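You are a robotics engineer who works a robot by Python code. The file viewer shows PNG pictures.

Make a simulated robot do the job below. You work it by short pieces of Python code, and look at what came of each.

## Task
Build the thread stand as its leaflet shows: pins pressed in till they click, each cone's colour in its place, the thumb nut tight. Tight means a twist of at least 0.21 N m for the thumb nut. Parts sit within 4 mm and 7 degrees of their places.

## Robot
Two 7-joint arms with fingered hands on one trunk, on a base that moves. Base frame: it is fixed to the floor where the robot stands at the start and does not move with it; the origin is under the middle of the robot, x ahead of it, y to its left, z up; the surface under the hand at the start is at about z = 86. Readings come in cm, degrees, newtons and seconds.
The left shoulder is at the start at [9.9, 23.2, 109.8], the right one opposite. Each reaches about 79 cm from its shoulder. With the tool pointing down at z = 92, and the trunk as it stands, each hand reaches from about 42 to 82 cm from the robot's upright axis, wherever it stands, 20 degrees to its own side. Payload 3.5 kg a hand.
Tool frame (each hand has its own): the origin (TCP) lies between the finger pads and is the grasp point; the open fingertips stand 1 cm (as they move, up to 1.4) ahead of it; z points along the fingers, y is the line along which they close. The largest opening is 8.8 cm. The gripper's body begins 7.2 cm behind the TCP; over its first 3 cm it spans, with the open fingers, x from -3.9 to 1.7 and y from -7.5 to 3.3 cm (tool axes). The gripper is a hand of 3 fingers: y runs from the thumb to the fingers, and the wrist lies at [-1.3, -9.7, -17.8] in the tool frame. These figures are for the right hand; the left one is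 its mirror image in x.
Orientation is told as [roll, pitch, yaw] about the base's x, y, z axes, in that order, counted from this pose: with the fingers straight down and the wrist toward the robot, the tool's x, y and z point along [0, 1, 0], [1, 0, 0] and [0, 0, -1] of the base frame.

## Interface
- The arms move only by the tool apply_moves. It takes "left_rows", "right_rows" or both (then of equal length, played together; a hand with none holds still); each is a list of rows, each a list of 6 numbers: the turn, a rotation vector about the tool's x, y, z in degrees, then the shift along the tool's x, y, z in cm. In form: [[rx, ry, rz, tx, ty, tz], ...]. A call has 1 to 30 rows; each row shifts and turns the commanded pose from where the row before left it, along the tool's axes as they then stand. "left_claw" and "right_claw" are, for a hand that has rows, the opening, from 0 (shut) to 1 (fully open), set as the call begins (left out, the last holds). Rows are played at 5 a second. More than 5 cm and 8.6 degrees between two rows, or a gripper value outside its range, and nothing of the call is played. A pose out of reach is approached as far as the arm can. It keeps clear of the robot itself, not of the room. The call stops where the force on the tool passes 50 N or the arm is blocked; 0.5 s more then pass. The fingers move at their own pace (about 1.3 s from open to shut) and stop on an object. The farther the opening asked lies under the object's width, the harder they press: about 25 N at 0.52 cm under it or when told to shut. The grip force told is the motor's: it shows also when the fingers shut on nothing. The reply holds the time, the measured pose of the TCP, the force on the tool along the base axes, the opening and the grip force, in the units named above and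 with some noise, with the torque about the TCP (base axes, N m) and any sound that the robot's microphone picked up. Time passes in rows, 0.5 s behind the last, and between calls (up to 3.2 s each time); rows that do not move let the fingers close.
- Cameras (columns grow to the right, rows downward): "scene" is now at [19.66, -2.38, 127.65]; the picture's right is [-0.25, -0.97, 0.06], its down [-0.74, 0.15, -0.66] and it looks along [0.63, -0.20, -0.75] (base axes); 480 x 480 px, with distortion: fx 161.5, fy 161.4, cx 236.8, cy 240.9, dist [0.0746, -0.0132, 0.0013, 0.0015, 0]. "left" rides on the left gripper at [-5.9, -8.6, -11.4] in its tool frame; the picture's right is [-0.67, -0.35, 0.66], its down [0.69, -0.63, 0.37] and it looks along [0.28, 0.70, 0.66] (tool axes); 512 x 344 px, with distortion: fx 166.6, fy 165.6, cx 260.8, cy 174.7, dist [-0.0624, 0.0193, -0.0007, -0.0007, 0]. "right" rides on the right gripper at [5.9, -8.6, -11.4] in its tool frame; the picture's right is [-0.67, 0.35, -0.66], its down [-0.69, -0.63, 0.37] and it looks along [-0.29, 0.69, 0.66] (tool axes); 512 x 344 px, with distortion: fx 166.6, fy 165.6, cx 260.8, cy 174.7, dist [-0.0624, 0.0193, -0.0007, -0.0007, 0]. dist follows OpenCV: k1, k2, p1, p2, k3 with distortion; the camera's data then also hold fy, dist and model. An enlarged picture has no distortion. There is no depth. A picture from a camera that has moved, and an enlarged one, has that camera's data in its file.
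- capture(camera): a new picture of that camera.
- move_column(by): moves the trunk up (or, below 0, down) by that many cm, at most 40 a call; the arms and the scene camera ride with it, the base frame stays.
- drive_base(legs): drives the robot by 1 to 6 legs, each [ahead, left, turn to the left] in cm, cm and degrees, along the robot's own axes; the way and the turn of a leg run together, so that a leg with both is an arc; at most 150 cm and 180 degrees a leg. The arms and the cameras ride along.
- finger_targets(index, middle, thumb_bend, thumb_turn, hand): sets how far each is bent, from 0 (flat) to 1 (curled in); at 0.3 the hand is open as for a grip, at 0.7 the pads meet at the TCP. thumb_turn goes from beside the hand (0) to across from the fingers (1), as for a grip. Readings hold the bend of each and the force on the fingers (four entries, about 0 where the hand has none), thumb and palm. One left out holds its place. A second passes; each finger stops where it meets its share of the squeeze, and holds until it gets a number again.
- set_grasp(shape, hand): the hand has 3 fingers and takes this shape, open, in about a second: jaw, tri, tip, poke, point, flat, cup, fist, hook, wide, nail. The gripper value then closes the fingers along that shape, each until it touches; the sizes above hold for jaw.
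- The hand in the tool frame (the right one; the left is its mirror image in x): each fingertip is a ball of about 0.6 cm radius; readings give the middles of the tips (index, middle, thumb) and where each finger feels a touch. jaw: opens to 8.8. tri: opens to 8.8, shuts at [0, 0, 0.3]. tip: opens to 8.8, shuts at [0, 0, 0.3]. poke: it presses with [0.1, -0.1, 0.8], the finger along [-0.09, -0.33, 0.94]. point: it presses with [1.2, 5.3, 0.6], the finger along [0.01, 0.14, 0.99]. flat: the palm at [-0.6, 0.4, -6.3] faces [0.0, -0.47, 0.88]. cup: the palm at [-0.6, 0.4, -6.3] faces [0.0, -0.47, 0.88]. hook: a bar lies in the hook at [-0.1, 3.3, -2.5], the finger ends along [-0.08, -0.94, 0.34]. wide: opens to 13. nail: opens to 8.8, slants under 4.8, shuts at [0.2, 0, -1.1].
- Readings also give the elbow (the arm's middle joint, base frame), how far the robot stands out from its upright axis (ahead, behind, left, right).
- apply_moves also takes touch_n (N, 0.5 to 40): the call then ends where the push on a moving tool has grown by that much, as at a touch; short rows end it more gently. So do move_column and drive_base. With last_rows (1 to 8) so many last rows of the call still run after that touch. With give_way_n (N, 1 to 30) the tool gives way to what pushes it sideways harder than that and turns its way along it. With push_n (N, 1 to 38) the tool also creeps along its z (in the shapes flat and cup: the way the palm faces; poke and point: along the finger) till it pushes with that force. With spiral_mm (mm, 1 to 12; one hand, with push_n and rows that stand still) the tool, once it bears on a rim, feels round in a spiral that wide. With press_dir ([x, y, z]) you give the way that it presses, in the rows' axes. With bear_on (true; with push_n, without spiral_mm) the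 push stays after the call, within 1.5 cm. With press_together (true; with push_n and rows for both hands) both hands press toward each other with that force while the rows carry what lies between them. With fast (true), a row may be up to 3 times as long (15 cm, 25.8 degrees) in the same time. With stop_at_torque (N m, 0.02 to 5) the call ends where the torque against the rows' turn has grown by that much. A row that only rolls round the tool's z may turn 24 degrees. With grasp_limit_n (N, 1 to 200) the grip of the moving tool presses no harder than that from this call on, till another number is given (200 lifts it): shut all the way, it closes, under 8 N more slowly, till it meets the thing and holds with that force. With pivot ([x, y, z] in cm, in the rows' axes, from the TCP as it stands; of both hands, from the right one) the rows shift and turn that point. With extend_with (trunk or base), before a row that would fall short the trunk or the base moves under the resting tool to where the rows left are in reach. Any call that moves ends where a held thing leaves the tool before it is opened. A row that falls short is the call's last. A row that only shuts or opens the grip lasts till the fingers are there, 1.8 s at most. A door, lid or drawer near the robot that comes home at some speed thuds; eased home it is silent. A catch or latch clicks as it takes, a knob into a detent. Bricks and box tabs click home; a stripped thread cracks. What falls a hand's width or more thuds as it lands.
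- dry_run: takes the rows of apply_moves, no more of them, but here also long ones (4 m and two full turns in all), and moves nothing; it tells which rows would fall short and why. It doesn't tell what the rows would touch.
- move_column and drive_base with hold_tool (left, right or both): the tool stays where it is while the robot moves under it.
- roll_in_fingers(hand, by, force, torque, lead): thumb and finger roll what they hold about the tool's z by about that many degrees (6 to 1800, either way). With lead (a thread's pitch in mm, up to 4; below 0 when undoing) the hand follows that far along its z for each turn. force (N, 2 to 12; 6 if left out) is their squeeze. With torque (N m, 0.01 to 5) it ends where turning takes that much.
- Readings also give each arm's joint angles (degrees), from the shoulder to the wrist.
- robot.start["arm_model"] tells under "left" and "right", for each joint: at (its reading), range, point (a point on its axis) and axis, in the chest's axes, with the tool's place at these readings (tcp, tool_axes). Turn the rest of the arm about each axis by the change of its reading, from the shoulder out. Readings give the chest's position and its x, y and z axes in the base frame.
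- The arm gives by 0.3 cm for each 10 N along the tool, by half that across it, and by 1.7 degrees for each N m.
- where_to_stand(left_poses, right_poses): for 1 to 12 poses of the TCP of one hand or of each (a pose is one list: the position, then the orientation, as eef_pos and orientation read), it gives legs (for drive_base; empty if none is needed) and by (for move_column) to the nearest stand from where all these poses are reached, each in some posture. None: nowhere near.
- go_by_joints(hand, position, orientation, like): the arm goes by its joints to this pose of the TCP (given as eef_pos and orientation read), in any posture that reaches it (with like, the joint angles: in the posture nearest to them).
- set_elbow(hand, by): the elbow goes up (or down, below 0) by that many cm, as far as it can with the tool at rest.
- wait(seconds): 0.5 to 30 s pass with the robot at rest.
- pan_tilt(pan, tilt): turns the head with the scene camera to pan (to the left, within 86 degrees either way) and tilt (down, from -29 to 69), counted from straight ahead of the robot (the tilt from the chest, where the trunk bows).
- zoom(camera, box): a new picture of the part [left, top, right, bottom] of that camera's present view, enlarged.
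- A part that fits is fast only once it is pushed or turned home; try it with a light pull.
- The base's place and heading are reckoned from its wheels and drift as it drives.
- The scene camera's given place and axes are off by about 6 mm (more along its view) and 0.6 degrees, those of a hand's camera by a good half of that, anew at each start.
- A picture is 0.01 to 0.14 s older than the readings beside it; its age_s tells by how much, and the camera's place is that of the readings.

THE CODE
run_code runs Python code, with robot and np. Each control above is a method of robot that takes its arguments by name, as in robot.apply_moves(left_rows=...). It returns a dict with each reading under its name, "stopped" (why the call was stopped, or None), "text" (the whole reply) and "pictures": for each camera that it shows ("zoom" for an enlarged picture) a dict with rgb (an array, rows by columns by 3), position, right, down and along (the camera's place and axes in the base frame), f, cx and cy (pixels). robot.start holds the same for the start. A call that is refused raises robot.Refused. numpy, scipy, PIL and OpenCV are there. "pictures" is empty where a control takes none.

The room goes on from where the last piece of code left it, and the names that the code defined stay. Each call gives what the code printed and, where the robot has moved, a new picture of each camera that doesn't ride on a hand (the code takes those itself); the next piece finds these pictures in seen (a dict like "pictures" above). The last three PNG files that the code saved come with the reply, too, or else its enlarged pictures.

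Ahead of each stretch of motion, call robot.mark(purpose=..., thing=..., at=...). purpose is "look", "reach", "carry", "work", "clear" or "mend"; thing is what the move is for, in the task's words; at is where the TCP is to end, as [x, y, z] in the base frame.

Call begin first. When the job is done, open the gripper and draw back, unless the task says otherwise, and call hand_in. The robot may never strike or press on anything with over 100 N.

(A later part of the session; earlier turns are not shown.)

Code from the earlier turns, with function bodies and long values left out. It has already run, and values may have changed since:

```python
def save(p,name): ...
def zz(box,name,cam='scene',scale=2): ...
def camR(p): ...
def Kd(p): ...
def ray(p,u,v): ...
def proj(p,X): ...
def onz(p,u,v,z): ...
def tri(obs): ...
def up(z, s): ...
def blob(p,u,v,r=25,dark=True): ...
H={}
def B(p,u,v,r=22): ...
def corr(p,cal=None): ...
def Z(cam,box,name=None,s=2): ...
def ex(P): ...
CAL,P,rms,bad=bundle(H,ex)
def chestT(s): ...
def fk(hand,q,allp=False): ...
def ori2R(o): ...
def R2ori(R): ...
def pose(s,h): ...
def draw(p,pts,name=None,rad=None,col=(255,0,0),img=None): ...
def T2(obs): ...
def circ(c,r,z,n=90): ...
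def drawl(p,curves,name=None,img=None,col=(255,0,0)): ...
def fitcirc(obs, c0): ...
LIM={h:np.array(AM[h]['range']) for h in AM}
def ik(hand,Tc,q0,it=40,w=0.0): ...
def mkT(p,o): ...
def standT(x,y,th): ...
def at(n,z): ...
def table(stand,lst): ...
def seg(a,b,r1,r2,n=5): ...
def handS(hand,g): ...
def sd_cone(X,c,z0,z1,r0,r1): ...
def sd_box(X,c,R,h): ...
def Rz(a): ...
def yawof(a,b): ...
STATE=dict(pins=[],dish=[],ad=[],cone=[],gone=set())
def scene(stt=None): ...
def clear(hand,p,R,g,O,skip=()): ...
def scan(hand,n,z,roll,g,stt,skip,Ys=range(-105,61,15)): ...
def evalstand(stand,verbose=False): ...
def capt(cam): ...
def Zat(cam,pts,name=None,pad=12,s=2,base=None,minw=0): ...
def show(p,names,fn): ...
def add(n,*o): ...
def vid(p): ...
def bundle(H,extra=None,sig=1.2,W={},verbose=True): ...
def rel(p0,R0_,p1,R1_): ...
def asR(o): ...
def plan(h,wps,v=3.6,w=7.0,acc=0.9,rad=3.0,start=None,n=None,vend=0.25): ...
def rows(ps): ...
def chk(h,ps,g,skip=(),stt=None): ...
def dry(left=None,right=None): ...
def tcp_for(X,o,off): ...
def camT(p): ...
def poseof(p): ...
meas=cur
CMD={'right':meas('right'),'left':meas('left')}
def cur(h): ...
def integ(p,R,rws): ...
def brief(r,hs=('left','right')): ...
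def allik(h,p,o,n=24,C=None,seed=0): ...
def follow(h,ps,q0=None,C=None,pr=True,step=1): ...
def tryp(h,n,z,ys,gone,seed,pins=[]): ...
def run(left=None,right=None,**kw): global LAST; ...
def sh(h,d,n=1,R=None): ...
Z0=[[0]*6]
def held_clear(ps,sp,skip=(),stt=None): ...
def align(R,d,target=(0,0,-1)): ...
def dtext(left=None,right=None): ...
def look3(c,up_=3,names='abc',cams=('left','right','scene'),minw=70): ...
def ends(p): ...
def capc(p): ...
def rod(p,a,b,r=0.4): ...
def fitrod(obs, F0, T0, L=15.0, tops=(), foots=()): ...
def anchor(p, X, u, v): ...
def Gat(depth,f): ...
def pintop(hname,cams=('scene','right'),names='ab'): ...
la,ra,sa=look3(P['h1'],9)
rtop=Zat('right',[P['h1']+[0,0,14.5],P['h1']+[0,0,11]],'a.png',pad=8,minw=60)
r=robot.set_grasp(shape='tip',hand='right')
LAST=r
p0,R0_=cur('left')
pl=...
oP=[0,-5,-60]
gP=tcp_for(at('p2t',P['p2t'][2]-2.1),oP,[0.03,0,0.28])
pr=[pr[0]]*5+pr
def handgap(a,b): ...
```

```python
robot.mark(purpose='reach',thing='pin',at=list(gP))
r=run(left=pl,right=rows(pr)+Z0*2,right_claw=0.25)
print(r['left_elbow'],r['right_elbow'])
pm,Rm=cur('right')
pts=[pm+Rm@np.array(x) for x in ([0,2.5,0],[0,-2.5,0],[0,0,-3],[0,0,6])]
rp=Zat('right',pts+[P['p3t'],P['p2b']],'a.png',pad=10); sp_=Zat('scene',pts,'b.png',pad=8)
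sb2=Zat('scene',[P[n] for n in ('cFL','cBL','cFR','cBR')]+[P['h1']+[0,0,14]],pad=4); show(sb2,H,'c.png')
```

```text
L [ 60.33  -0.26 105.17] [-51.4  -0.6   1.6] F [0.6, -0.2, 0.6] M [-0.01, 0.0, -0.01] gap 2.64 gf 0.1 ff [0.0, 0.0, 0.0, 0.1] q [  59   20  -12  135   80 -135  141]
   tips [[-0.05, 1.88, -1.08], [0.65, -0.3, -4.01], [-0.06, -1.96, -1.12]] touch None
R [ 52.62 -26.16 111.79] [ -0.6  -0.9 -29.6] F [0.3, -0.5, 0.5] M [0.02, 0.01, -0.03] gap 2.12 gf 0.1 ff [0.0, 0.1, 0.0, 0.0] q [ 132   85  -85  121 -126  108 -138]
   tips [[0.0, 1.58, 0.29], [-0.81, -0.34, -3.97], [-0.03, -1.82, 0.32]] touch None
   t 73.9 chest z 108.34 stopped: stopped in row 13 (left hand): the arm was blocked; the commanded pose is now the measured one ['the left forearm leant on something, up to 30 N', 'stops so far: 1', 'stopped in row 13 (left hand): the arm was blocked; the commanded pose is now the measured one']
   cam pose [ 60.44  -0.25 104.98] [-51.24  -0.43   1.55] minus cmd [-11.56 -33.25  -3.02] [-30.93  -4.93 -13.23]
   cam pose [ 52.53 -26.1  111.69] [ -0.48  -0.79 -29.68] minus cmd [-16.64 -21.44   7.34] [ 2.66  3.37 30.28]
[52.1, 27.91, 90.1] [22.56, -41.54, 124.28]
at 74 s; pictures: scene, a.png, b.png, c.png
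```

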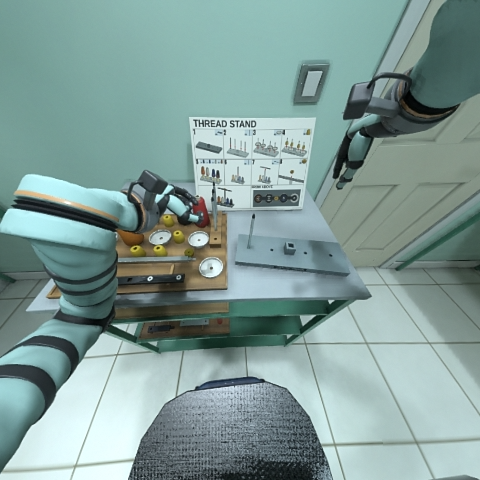

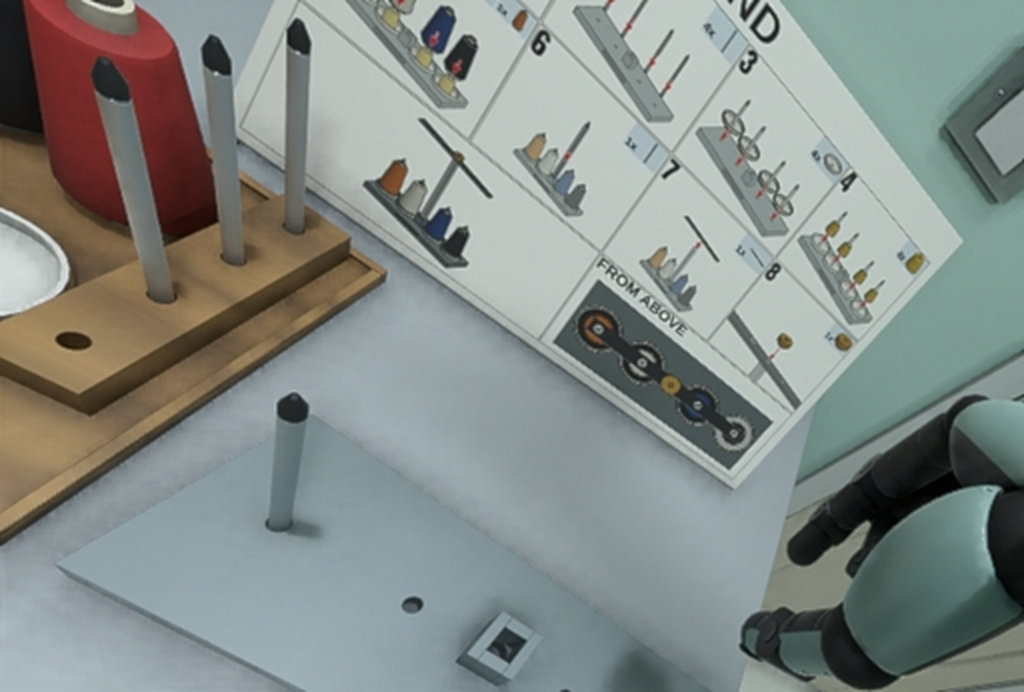

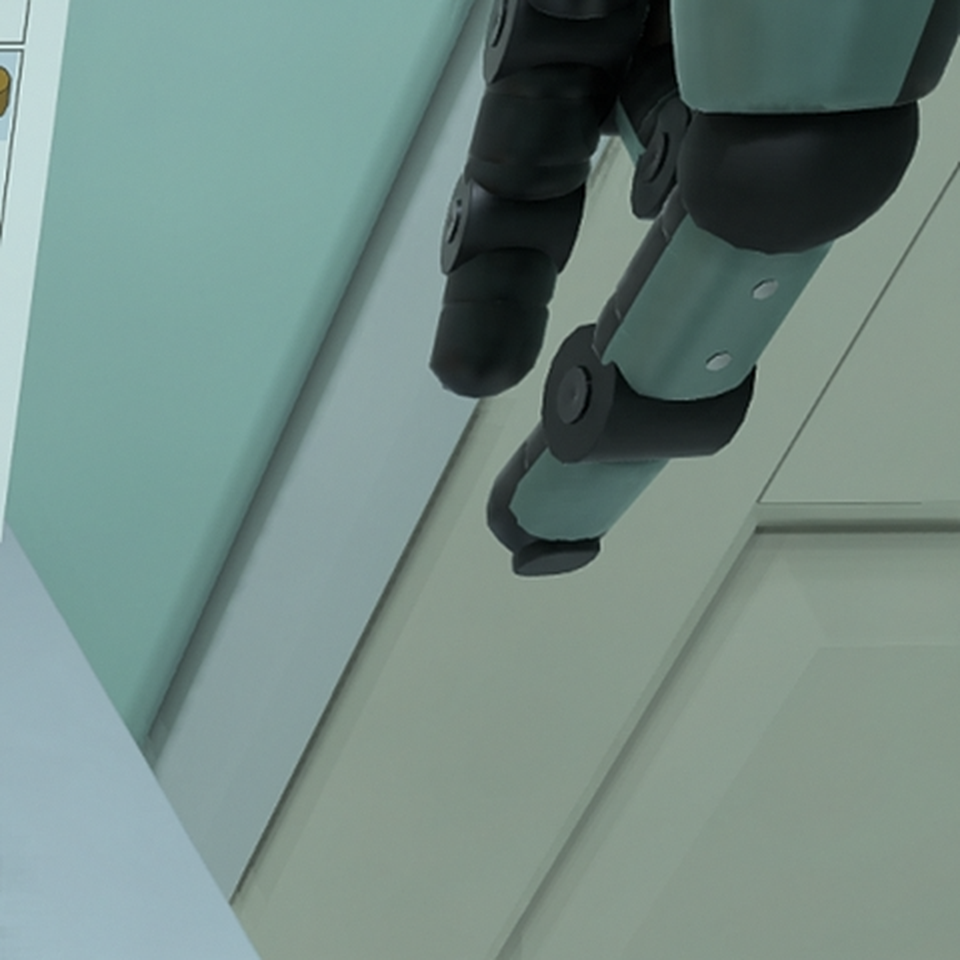

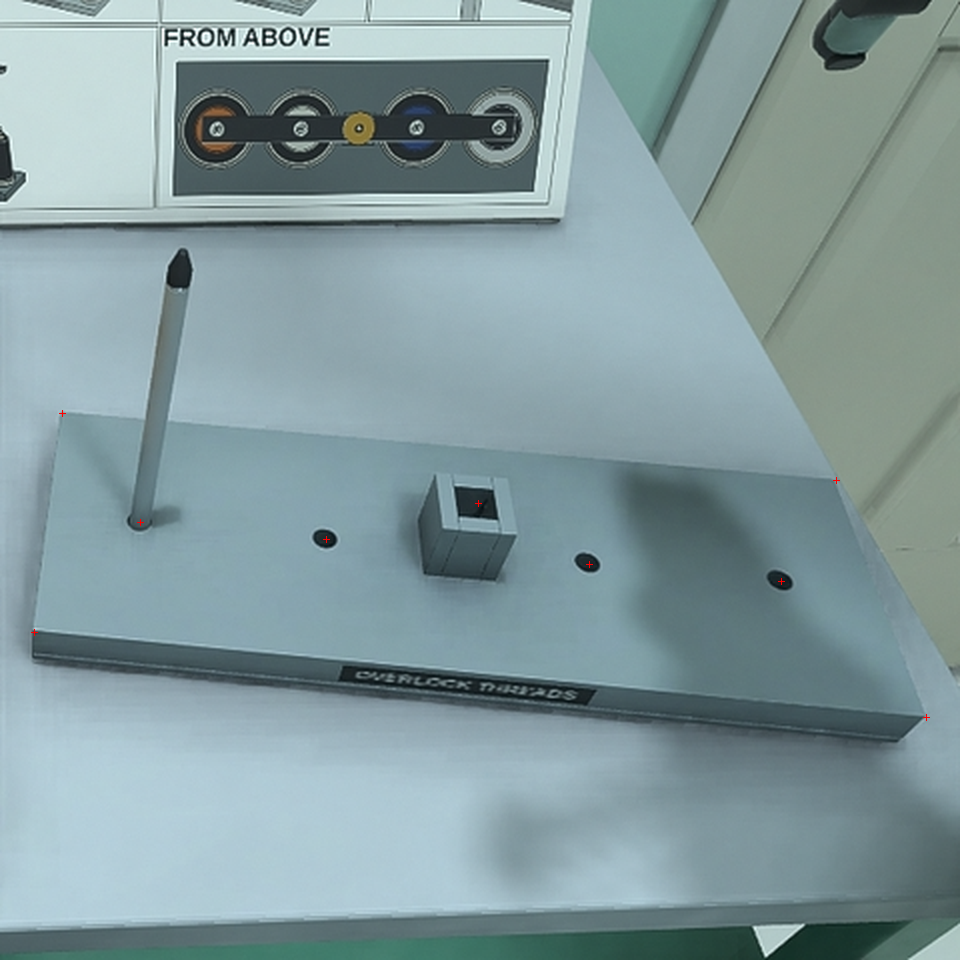

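```python
print(r['text'][-600:])
UT=np.array([np.cos(np.radians(-17.5)),np.sin(np.radians(-17.5)),0]); VT=np.array([-UT[1],UT[0],0])
def armpts(h,q,C=None):
    C=chestT(LAST) if C is None else C; T,pts,ax=fk(h,q,True); return pts@C[:3,:3].T+C[:3,3],(C@T)
def armS(h,q):
    W,T=armpts(h,q); return np.array(seg(W[1],W[3],6.5,6.0,6)+seg(W[3],W[5],6.0,4.6,9)+seg(W[5],W[6],4.8,4.0,2))
def armclear(h,q,O=None):
    O=dict(O or scene()); sp=armS(h,q)
    O['table']=lambda X:sd_box(X,UT*(45.2+27)+VT*17+[0,0,85],np.array([UT,VT,[0,0,1]]).T,np.array([27,42,1.1]))
    O['tray']=lambda X:sd_box(X,UT*(48.3+15)+VT*35+[0,0,86.5],np.array([UT,VT,[0,0,1]]).T,np.array([15,23,.7]))
    return min((round(float((f(sp[:,:3])-sp[:,3]).min()),1),n) for n,f in O.items())
q=np.array(LAST['left_joint angles']); print(armpts('left',q)[0][[1,3,5]],armclear('left',q))
Tc=fk('left',q)
for k in range(14):
    T,pts,axs=fk('left',q,True); J=np.r_[np.cross(axs,T[:3,3]-pts).T,axs.T*25]; nv=np.linalg.svd(J)[2][-1]
    e0=armpts('left',q)[0][3]; e1=armpts('left',q+nv)[0][3]
    if e1[2]<e0[2]: nv=-nv
    q,_=ik('left',Tc,q+nv*9); e=armpts('left',q)[0][3]; print(e,round(e@UT,1),q.round(),armclear('left',q))
```

```text
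t_elbow: [22.56, -41.54, 124.28]
left joints allow a turn about the tool's z of: [340.0, -10.0]
right joints allow a turn about the tool's z of: [310.0, -30.0]
the left forearm leant on something, up to 30 N
trunk travel left (down, up): [-16.4, 29.1]
robot x, y, heading: [12.54, 9.41, -15.3]
stands out: [53.3, 25.0, 35.1, 53.0]
chest position: [16.15, 7.68, 108.34]
chest axes: [[0.9399, -0.2577, -0.224], [0.2648, 0.9643, 0.0018], [0.2156, -0.061, 0.9746]]
head pan, tilt: [-4.9, 36.0]
stops so far: 1
stopped in row 13 (left hand): the arm was blocked; the commanded pose is now the measured one
[[ 27.65  29.2  108.14]
 [ 51.96  27.56  90.19]
 [ 49.71  14.16 115.51]] (-0.3, 'table')
[53.07 29.94 91.73] 41.6 [  60.   26.  -15.  135.   79. -130.  142.] (0.7, 'table')
[53.99 32.15 93.52] 41.8 [  62.   32.  -18.  135.   79. -124.  144.] (2.2, 'table')
[54.72 34.18 95.52] 41.9 [  64.   37.  -21.  136.   79. -118.  146.] (4.0, 'table')
[55.26 36.   97.68] 41.9 [  66.   43.  -25.  136.   78. -113.  147.] (5.9, 'bar')
[55.61 37.59 99.96] 41.7 [  69.   48.  -29.  136.   77. -107.  149.] (7.9, 'bar')
[ 55.79  38.94 102.3 ] 41.5 [  72.   52.  -33.  136.   76. -102.  150.] (10.1, 'bar')
[ 55.8   40.05 104.65] 41.2 [ 75.  56. -38. 136.  75. -97. 152.] (12.5, 'bar')
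[ 55.69  40.93 106.95] 40.8 [ 79.  60. -43. 137.  74. -92. 154.] (14.9, 'bar')
[ 55.46  41.58 109.16] 40.4 [ 83.  63. -48. 137.  73. -88. 155.] (17.1, 'bar')
[ 55.15  42.05 111.26] 40.0 [ 88.  66. -54. 137.  71. -83. 157.] (19.2, 'bar')
[ 54.77  42.35 113.23] 39.5 [ 93.  68. -59. 137.  70. -80. 159.] (20.4, 'bar')
[ 54.35  42.51 115.09] 39.1 [ 98.  70. -65. 137.  68. -76. 160.] (20.4, 'bar')
[ 53.89  42.55 116.85] 38.6 [103.  71. -71. 137.  67. -73. 162.] (20.4, 'bar')
[ 53.4   42.49 118.51] 38.2 [108.  72. -77. 137.  65. -70. 164.] (20.4, 'bar')
at 74 s; pictures: none, as the robot has not moved
```

```python
robot.mark(purpose='mend',thing='left elbow off the table edge',at=list(cur('left')[0]))
r=robot.set_elbow(hand='left',by=20); LAST=r; brief(r); print(r['left_elbow'])
CMD['left']=meas('left')
# emulate the arm's own solver on the two known moves
def emu(h,ps,q0=None,w=0.0,sub=2):
    Ci=np.linalg.inv(chestT(LAST)); q=np.array(LAST[h+'_joint angles'] if q0 is None else q0,float); out=[]
    off=np.linalg.inv(Ci@mkT(*ps[0]))@fk(h,q)
    for p,R in ps:
        q,e=ik(h,Ci@mkT(p,R)@off,q,w=w,it=(14 if w else 25)); out.append((q,e))
    return out
for w in (0,0.01,0.05):
    o=emu('left',pl[:13],[35,6,-49,111,-36,-65,170],w); print(w,o[-1][0].round(),o[-2][0].round())
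su=Zat('scene',[P[n] for n in ('e1','e4','blue','mendF','dishA','red')],pad=8); show(su,H,'a.png')
```

```text
L [ 60.38  -0.15 105.29] [-51.5  -0.6   1.6] F [-0.2, 0.1, -0.2] M [0.01, 0.01, -0.01] gap 2.64 gf 0.1 ff [0.0, 0.1, 0.0, 0.1] q [ 87  66 -52 137  72 -84 156]
   tips [[-0.05, 1.88, -1.08], [0.65, -0.3, -4.01], [-0.06, -1.96, -1.12]] touch None
R [ 52.47 -25.97 111.89] [ -0.7  -0.9 -29.6] F [0.4, -0.2, 0.6] M [-0.03, -0.03, -0.01] gap 2.12 gf 0.1 ff [0.1, 0.0, 0.0, 0.0] q [ 132   86  -85  121 -126  108 -138]
   tips [[0.0, 1.58, 0.29], [-0.81, -0.34, -3.97], [-0.03, -1.82, 0.32]] touch None
   t 75.4 chest z 108.25 stopped: None ['the left forearm leant on something, up to 11 N', 'stops so far: 1']
[55.5, 42.08, 110.65]
0 [  63.   26.   -9.  133.   94. -143.  147.] [  61.   21.  -11.  134.   85. -139.  143.]
0.01 [  63.   21.   -6.  133.   97. -151.  148.] [  60.   13.   -7.  134.   85. -146.  142.]
0.05 [  62.   17.   -4.  133.   98. -157.  149.] [  59.    1.   -1.  134.   86. -159.  139.]
at 75 s; pictures: scene, a.png
```

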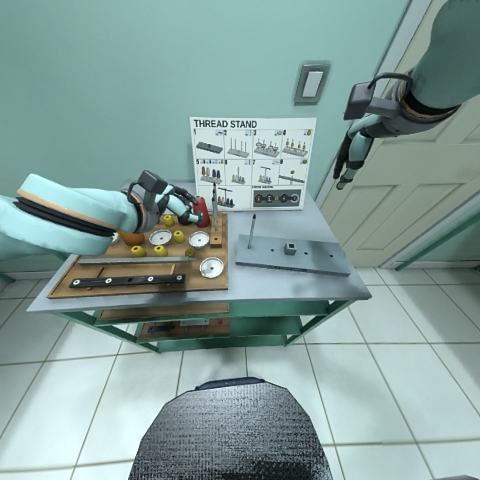

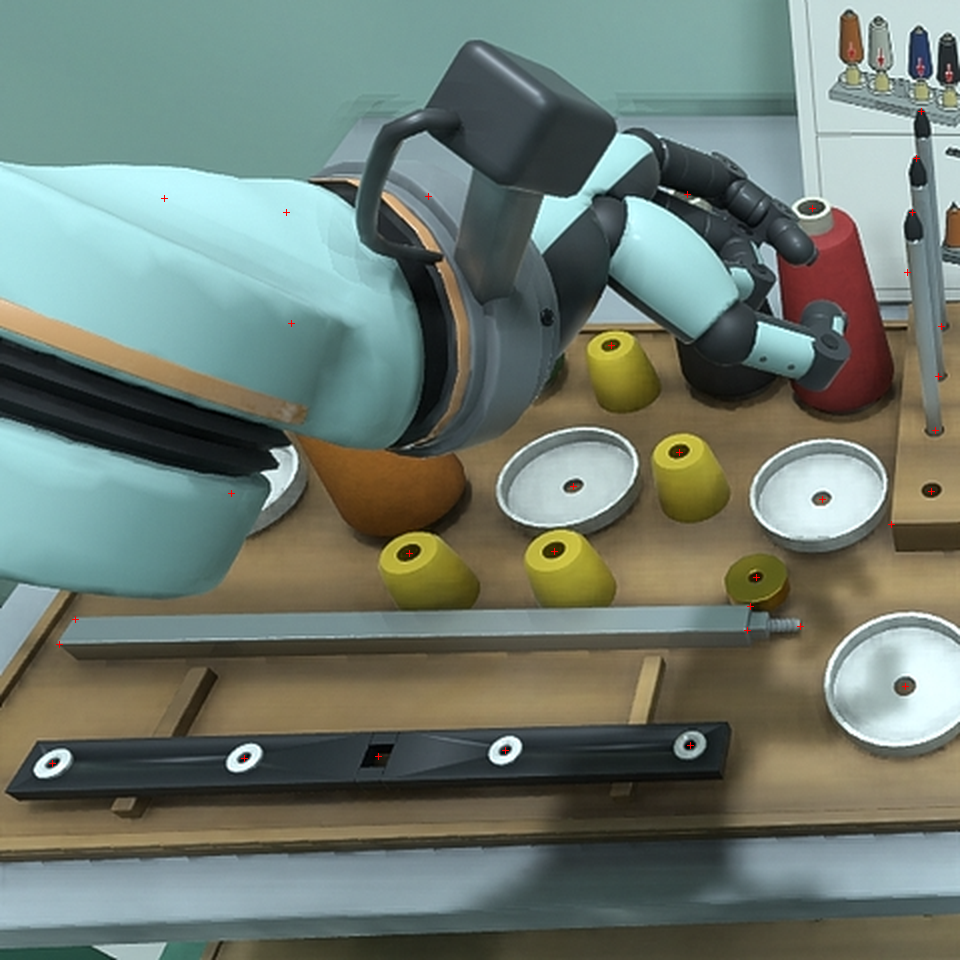

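```python
def full(h,ps,g,skip=(),stt=None,q0=None,pr=True):
    o=emu(h,ps,q0); O=scene(stt)
    ac=min((armclear(h,q,O),i) for i,(q,e) in enumerate(o)); mg=min((round(float(np.minimum(q-LIM[h][:,0],LIM[h][:,1]-q).min())),int(np.minimum(q-LIM[h][:,0],LIM[h][:,1]-q).argmin()+1),i) for i,(q,e) in enumerate(o))
    hc=chk(h,ps,g,skip,stt)
    if pr: print(h,'rows',len(ps)-1,'hand',hc,'arm',ac,'joint margin',mg,'ikerr',round(max(e for q,e in o),1),'end q',o[-1][0].round().astype(int))
    return dict(hand=hc[0][0],arm=ac[0][0],mg=mg[0],err=max(e for q,e in o),q=o[-1][0])
pl=plan('left',[([67,15,108],[-28,0,5],8),([72,33,108],[-20,0,15])])
pr=plan('right',[(gP+[0,0,4.4],oP)],n=16)
a=full('left',pl,3); b=full('right',pr,2.4); t=dtext(left=pl,right=pr); print(t,min(handgap(pl,pr)))
if 'every' in t and min(a['arm'],b['arm'])>3:
    robot.mark(purpose='reach',thing='pin',at=list(gP))
    r=run(left=pl,right=rows(pr)+Z0*2)
    pm,Rm=cur('right')
    pts=[pm+Rm@np.array(x) for x in ([0,2.5,0],[0,-2.5,0],[0,0,-3],[0,0,6])]
    rp=Zat('right',pts+[P['p3t'],P['p2b']],'a.png',pad=10); sp_=Zat('scene',pts,'b.png',pad=8)
```

```text
left rows 15 hand ((7.5, 'p2', 0), 0) arm ((18.5, 'bar'), 0) joint margin (7, 4, 0) ikerr 0.0 end q [ 81 110 -50 114 111 -78  93]
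right rows 16 hand ((1.7, 'p2', 24), 15) arm ((13.2, 'p2'), 16) joint margin (23, 4, 0) ikerr 0.0 end q [ 131   21  -95   67 -137  123 -111]
every row is in reach 15
L [ 71.93  32.86 108.  ] [-19.7   0.4  14.7] F [0.08, -0.03, 0.16] M [-0.01, 0.03, 0.03] gap 2.64 gf 0.1 ff [0.1, 0.0, 0.0, 0.0] q [ 80 109 -48 113 112 -79  93]
   tips [[-0.05, 1.88, -1.08], [0.65, -0.3, -4.01], [-0.06, -1.96, -1.12]] touch None
R [ 69.18  -4.55 104.56] [ -0.3  -5.4 -60.1] F [0.04, 0.04, 0.09] M [0.01, 0.01, 0.0] gap 2.12 gf 0.1 ff [0.0, 0.0, 0.1, 0.0] q [ 132   22  -97   68 -135  122 -110]
   tips [[0.0, 1.58, 0.29], [-0.81, -0.34, -3.97], [-0.03, -1.82, 0.32]] touch None
   t 80.2 chest z 108.24 stopped: None ['stops so far: 1']
   cam pose [ 72.22  32.72 108.02] [-19.71   0.46  14.76] minus cmd [ 0.22 -0.28  0.02] [ 0.16  0.52 -0.24]
   cam pose [ 69.19  -4.69 104.49] [ -0.23  -5.39 -60.  ] minus cmd [ 0.02 -0.02  0.14] [-0.45  0.01 -0.02]
at 80 s; pictures: scene, a.png, b.png
```

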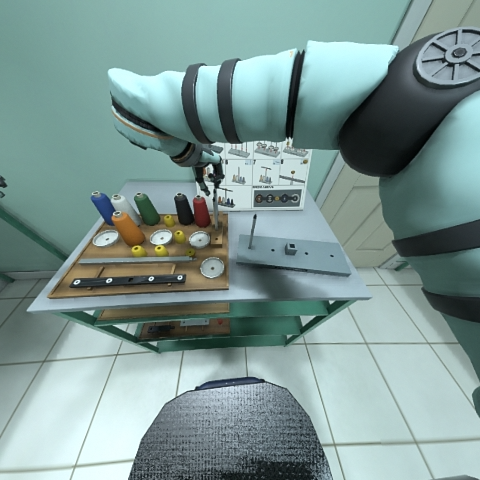

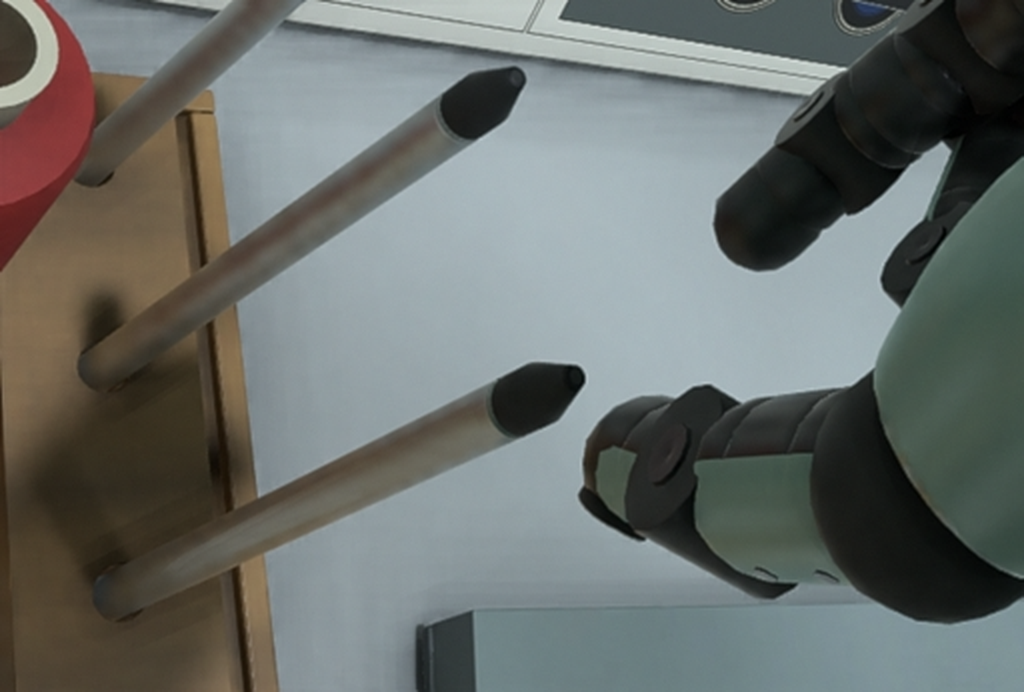

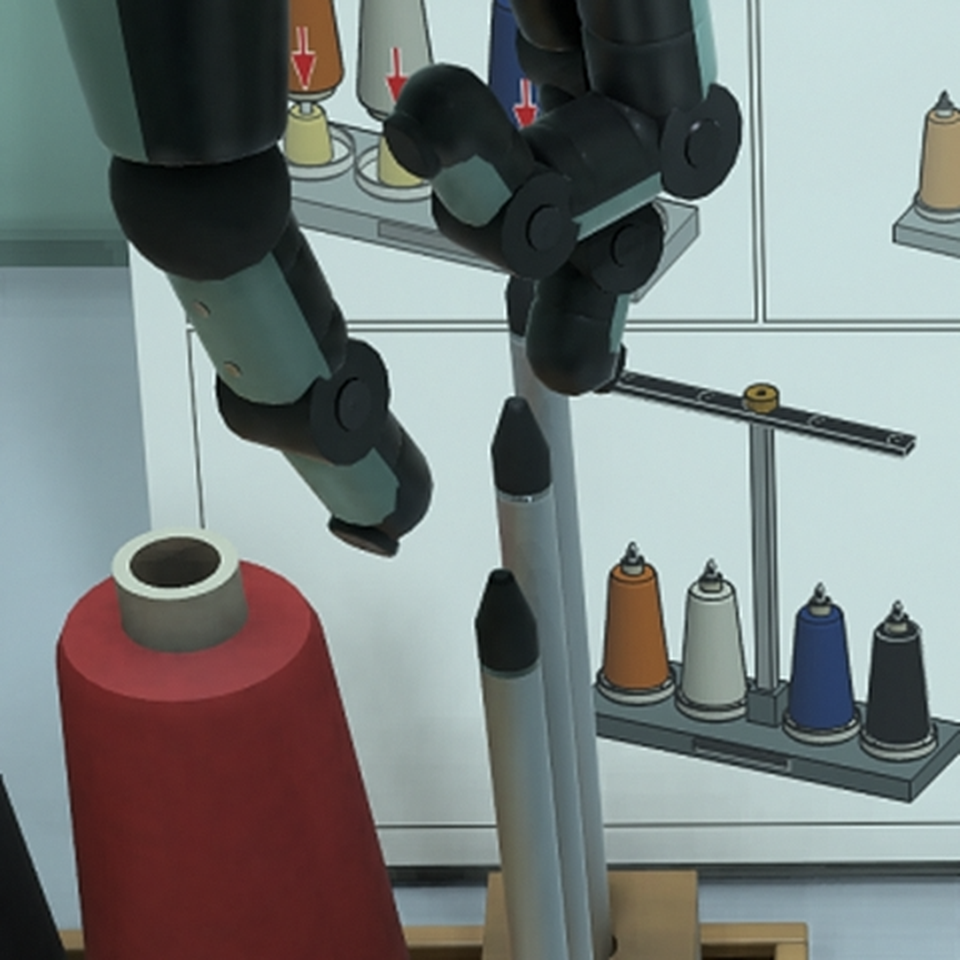

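```python
pm,Rm=poseof(rp)
Tp,e=T2([(rp,574,377),(sp_,501,574)]); print('top',Tp,e,Rm.T@(Tp-pm),P['p2t'])
It,e=T2([(rp,762,222),(sp_,571,349)]); print('index',e,Rm.T@(It-pm))
Th,e=T2([(rp,634,445),(sp_,386,486)]); print('thumb',e,Rm.T@(Th-pm))
Sh,e=T2([(rp,501,410),(sp_,510,664)]); print('shoulder',Sh,e,Rm.T@(Sh-pm))
print(onz(corr(rp),118,592,P['p1b'][2]),P['p2b'])
tp=pm+np.array(LAST['right_fingertips'])@Rm.T
draw(rp,tp,'a.png',0.58);_=draw(sp_,tp,'b.png',0.58)
```

```text
top [ 69.32  -4.71 101.81] [0.08, 0.08] [ 0.11 -0.17  2.68] [ 69.21  -4.67 101.77]
index [0.09, 0.09] [0.03 1.51 0.25]
thumb [0.06, 0.06] [ 0.1  -1.66  0.45]
shoulder [ 69.35  -4.69 100.39] [0.05, 0.05] [ 0.15 -0.3   4.09]
[69.36 -4.83 88.91] [69.34 -4.66 88.9 ]
at 80 s; pictures: a.png, b.png
```

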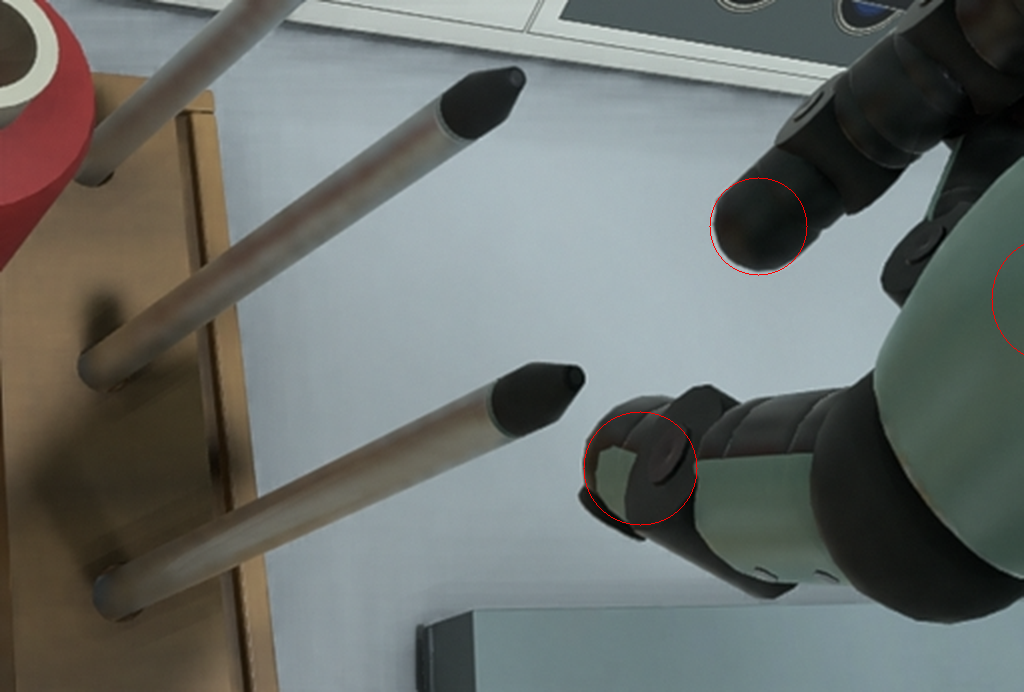

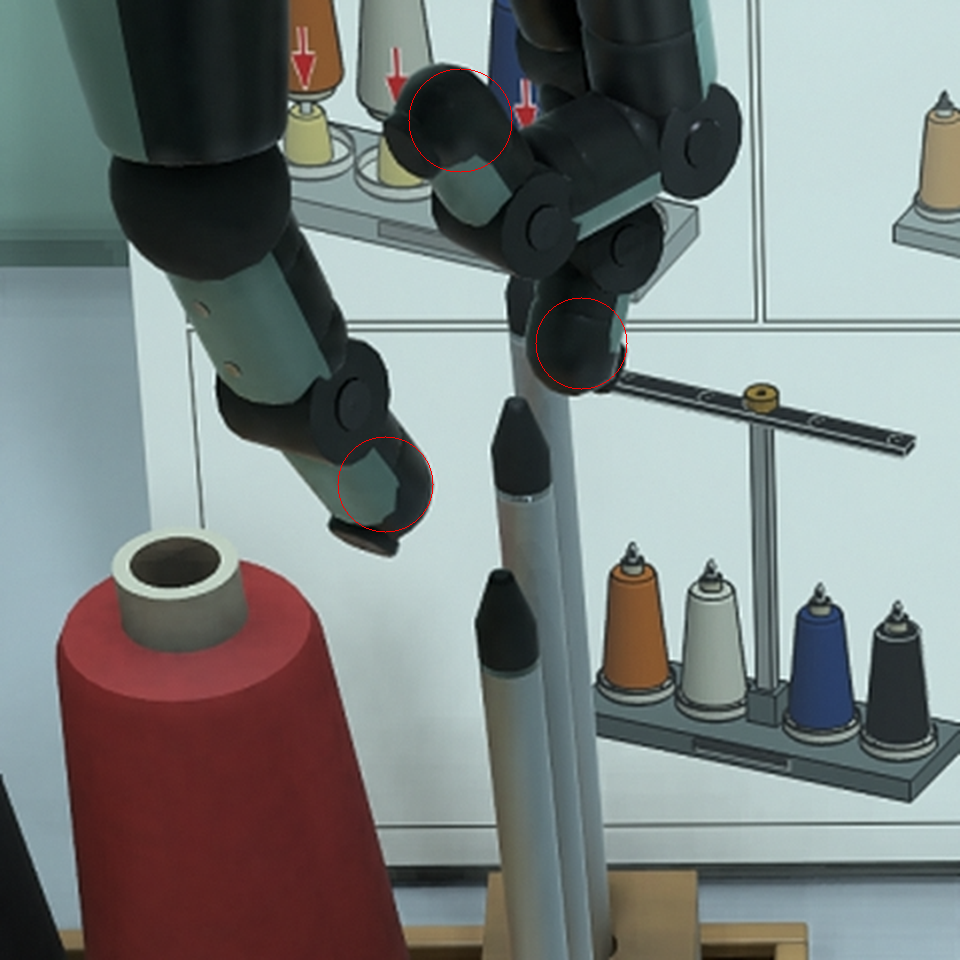

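```python
pc,Rc_=cur('right'); Xg=pc+Rc_@np.array([0.16,-0.33,4.47]); oP=[0,-2.5,-60]
gP=tcp_for(Xg,oP,[0.05,-0.08,0.3])
ps=plan('right',[(gP+[0,0,2.6],oP,.8),(gP,oP)],v=1.6,acc=.7); full('right',ps,2.2,['p2'])
robot.mark(purpose='reach',thing='pin',at=list(gP))
r=run(right=ps)
r=run(right=Z0,right_claw=0,grasp_limit_n=8)
pm,Rm=cur('right')
pts=[pm+Rm@np.array(x) for x in ([0,2.5,0],[0,-2.5,0],[0,0,-3],[0,0,4])]
rp=Zat('right',pts+[P['p2b']],'a.png',pad=10); sp_=Zat('scene',pts,'b.png',pad=8)
```

```text
right rows 5 hand ((0.9, 'p3', 4), 4) arm ((9.6, 'p2'), 5) joint margin (28, 5, 3) ikerr 0.0 end q [ 127   22  -95   70 -136  119 -106]
R [ 69.33  -4.69 100.17] [ -0.3  -2.6 -59.9] F [-0.7, 0.5, 0.8] M [0.04, 0.02, -0.02] gap 2.12 gf 0.1 ff [0.1, 0.1, 0.1, 0.0] q [ 127   22  -95   71 -137  120 -106]
   tips [[0.0, 1.58, 0.29], [-0.81, -0.34, -3.97], [-0.03, -1.82, 0.32]] touch None
   t 81.6 chest z 108.05 stopped: None ['stops so far: 1']
   cam pose [ 69.13  -4.73 100.15] [ -0.32  -2.71 -60.06] minus cmd [-0.2  -0.01 -0.02] [-0.35  0.17 -0.07]
R [ 69.31  -4.68 100.19] [ -0.3  -2.6 -59.9] F [-0.05, 0.01, 0.13] M [-0.02, 0.04, -0.03] gap 0.24 gf 8.4 ff [7.9, 0.0, 7.9, 0.0] q [ 127   22  -95   71 -137  120 -106]
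   tips [[0.08, 0.7, 0.42], [-0.81, -0.3, -4.39], [-0.07, -0.79, 0.19]] touch [[-0.01, 0.44, 0.4], None, [-0.07, -0.4, 0.25]]
   t 83.1 chest z 108.05 stopped: None ['stops so far: 1']
   cam pose [ 69.12  -4.72 100.16] [ -0.32  -2.71 -60.05] minus cmd [-0.22 -0.   -0.01] [-0.34  0.17 -0.06]
at 83 s; pictures: scene, a.png, b.png
```

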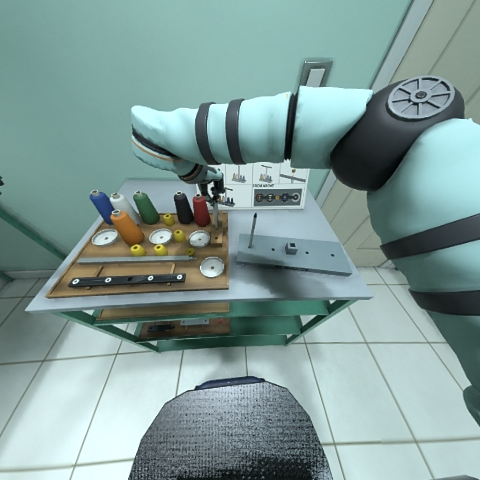

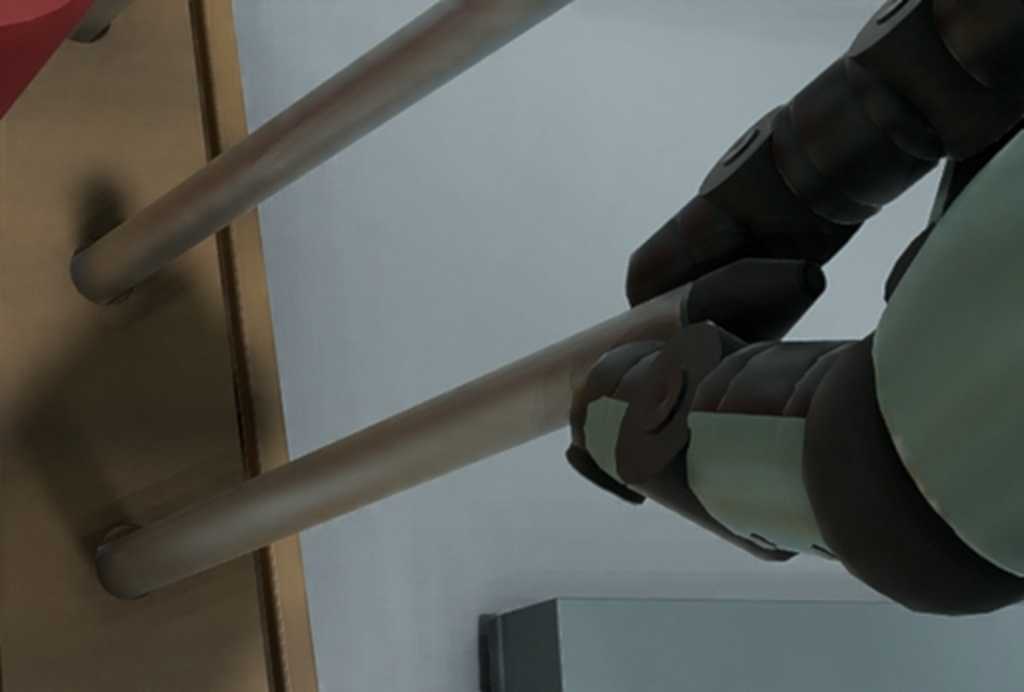

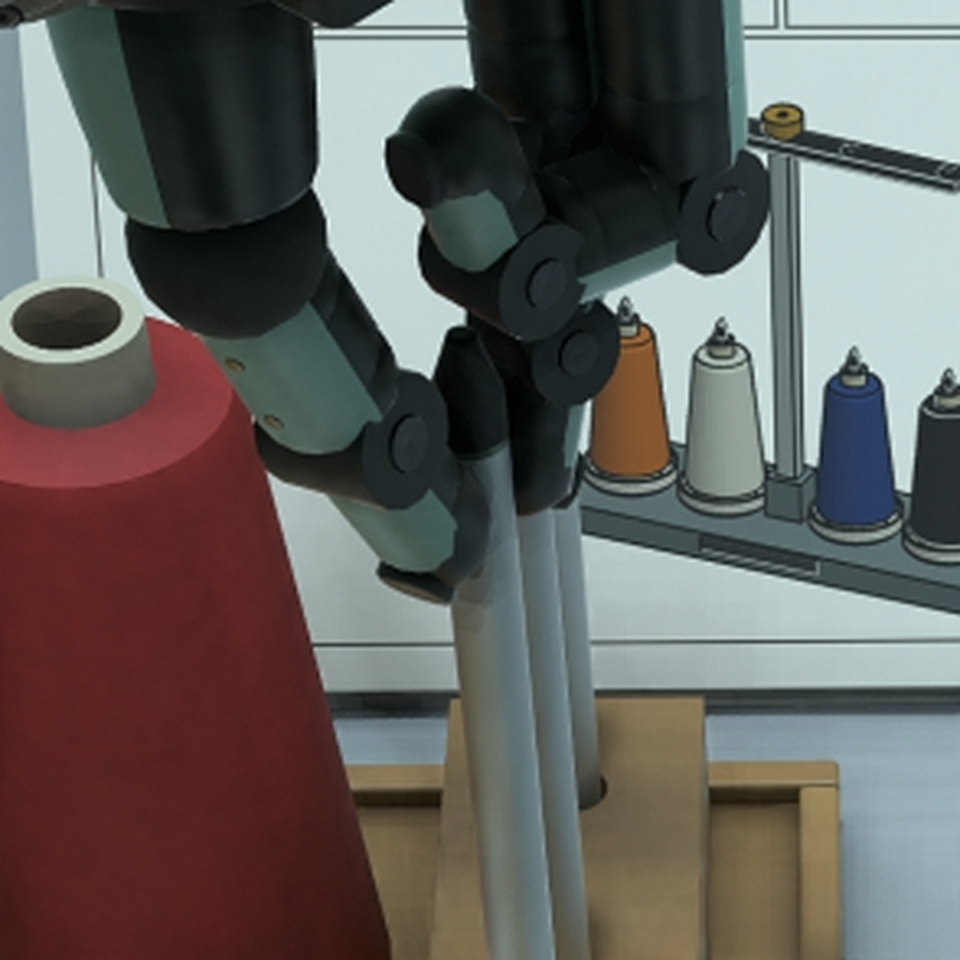

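```python
rbox=[150,150,310,260]
b0=Z('right',rbox)
robot.mark(purpose='carry',thing='pin',at=list(P['h4']+[0,0,14]))
p0,R0_=cur('right')
r=run(right=rows(plan('right',[(p0+[0,0,3.2],R0_)],v=1.0,acc=.4))+Z0)
b1=Z('right',rbox,'a.png'); save(b0,'c.png')
sp_=Zat('scene',[p0+[0,0,5],P['p2b']],'b.png',pad=8)
```

```text
R [ 69.18  -4.72 103.41] [ -0.3  -2.6 -59.9] F [0.1, -0.5, -1.5] M [0.01, -0.02, 0.02] gap 0.21 gf 7.9 ff [7.9, 0.0, 7.9, 0.0] q [ 131   23  -95   68 -135  122 -110]
   tips [[0.08, 0.7, 0.42], [-0.67, -0.18, -4.96], [0.01, -0.81, 0.24]] touch [[0.15, 0.42, 0.43], None, [0.12, -0.38, 0.26]]
   t 84.4 chest z 108.05 stopped: None ['stops so far: 1']
   cam pose [ 69.25  -4.72 103.3 ] [ -0.26  -2.71 -59.93] minus cmd [-0.08  0.   -0.07] [-0.32  0.12  0.06]
at 84 s; pictures: scene, a.png, c.png, b.png
```

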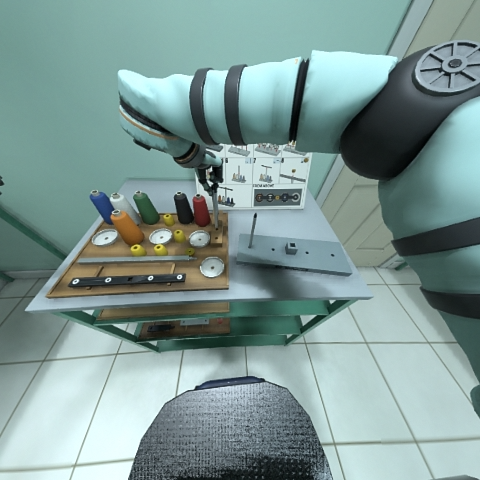

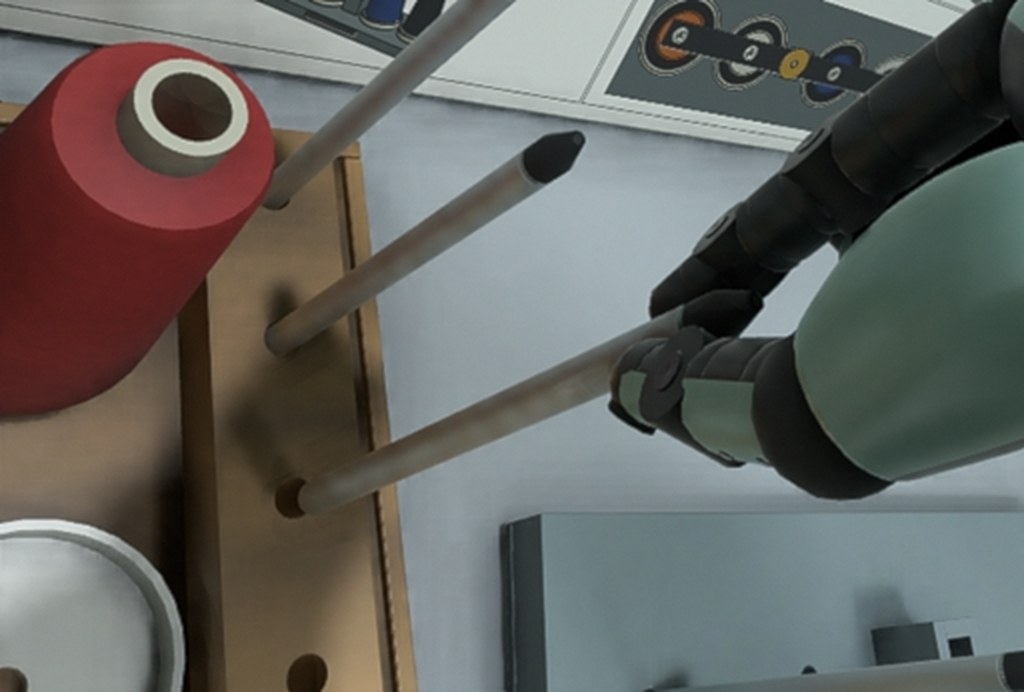

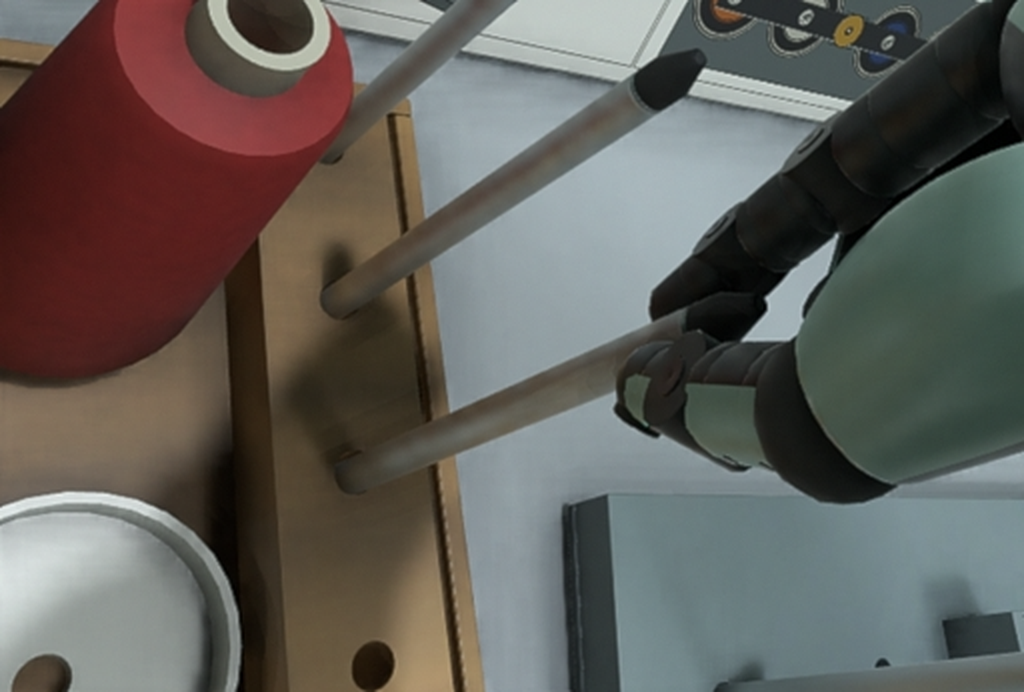

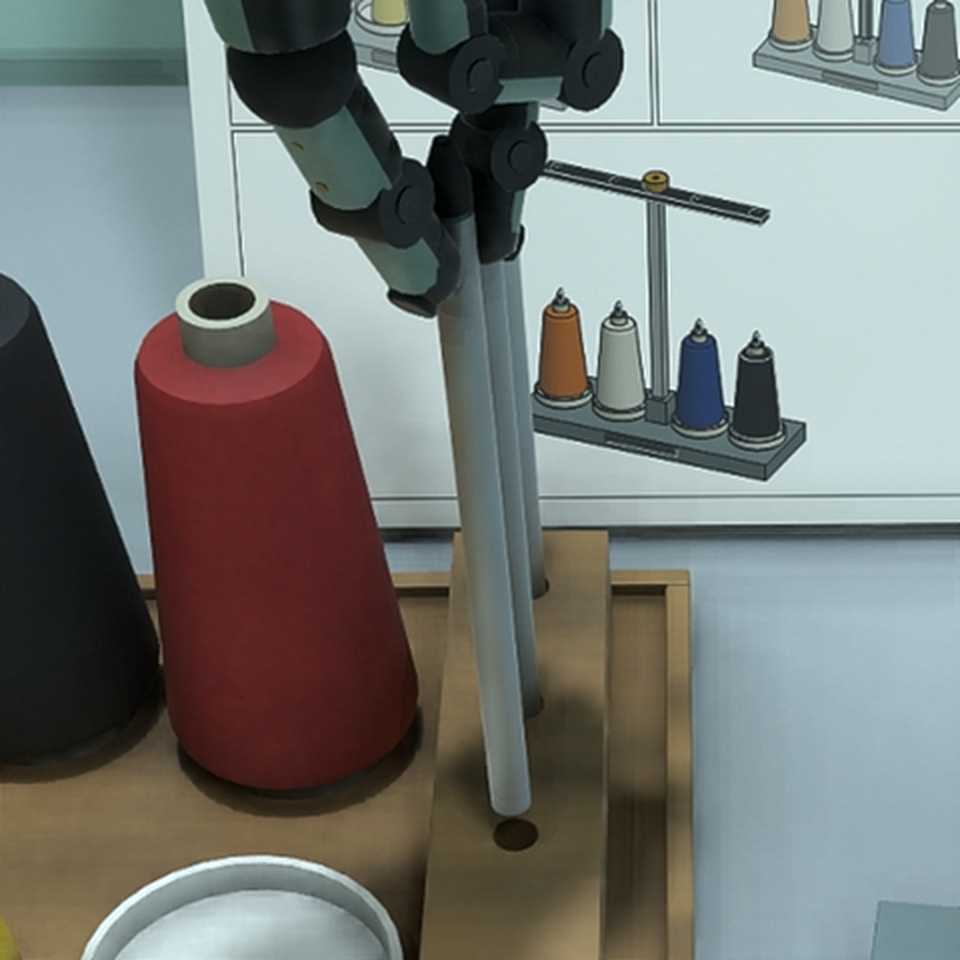

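```python
pm,Rm=poseof(b1)
Ft,e=T2([(b1,314,497),(sp_,511,802)]); foot=Rm.T@(Ft-pm); print(Ft,e,foot)
Tp,e=T2([(b1,756,299),(sp_,442,141)]); top=Rm.T@(Tp-pm); print(Tp,e,top,np.linalg.norm(Tp-Ft))
STATE['gone']|={'p1','p2'}
def carry_pin(hn,yaw,via,foot,top,h=0.6):
    p0,R0_=cur('right'); Rh=align(ori2R([0,-2.5,yaw]),foot-top); hov=tcp_for(P[hn]+[0,0,h],Rh,foot)
    zc=max(p0[2],104.2)
    ps=plan('right',[(np.r_[via,zc],Rh,8),(np.r_[hov[:2],hov[2]+1.5],Rh,1.4),(hov,Rh)],v=3.0,acc=.55)
    a=full('right',ps,1); hc=held_clear(ps,np.array(seg(foot,top,.4,.4,12))); t=dtext(right=ps); print([x[0] for x in hc],t)
    return ps,hov
ps,hov=carry_pin('h4',-48,[62.5,-20.5],foot,top)
```

```text
[69.17 -4.64 90.07] [0.06, 0.06] [ 0.03 -0.73 13.21]
[ 69.34  -4.62 104.96] [0.06, 0.06] [ 0.12  0.04 -1.67] 14.893545475829423
right rows 18 hand ((1.9, 'p3', 1), 0) arm ((11.3, 'pin@h1'), 6) joint margin (10, 4, 17) ikerr 0.0 end q [ 126  100  -97  134 -140  104 -120]
[0.8, 0.8, 0.9, 1.8, 2.5, 2.0, 2.2, 2.2, 2.2, 2.2, 2.1, 2.1, 2.0, 1.9, 1.8, 1.7, 1.4, 0.7, 0.2] every row is in reach
at 84 s; pictures: scene
```

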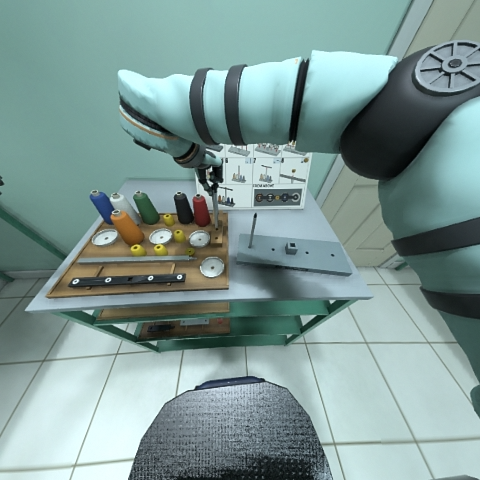

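```python
robot.mark(purpose='carry',thing='pin',at=list(hov))
r=run(right=rows(ps)+Z0*2)
def look2(hn):
    ra=Zat('right',[P[hn],P[hn]+[0,0,2.5]],'a.png',pad=6,minw=60); sa=Zat('scene',[P[hn],P[hn]+[0,0,2.5]],'b.png',pad=6,minw=44)
    return ra,sa
ra,sa=look2('h4')
```

```text
R [ 48.4  -34.31 102.06] [  0.2  -3.1 -48. ] F [-0.01, 0.02, -0.37] M [0.02, 0.01, 0.0] gap 0.21 gf 8.0 ff [7.7, 0.0, 7.8, 0.1] q [ 123   99  -94  134 -140  104 -120]
   tips [[0.08, 0.7, 0.42], [-0.67, -0.18, -4.96], [0.01, -0.81, 0.24]] touch [[0.1, 0.42, 0.35], None, [-0.01, -0.45, 0.3]]
   t 89.1 chest z 108.33 stopped: None ['stops so far: 1']
   cam pose [ 48.35 -34.39 102.03] [  0.26  -2.97 -47.96] minus cmd [-0.15 -0.01 -0.01] [-0.07  0.09  0.05]
at 89 s; pictures: scene, a.png, b.png
```

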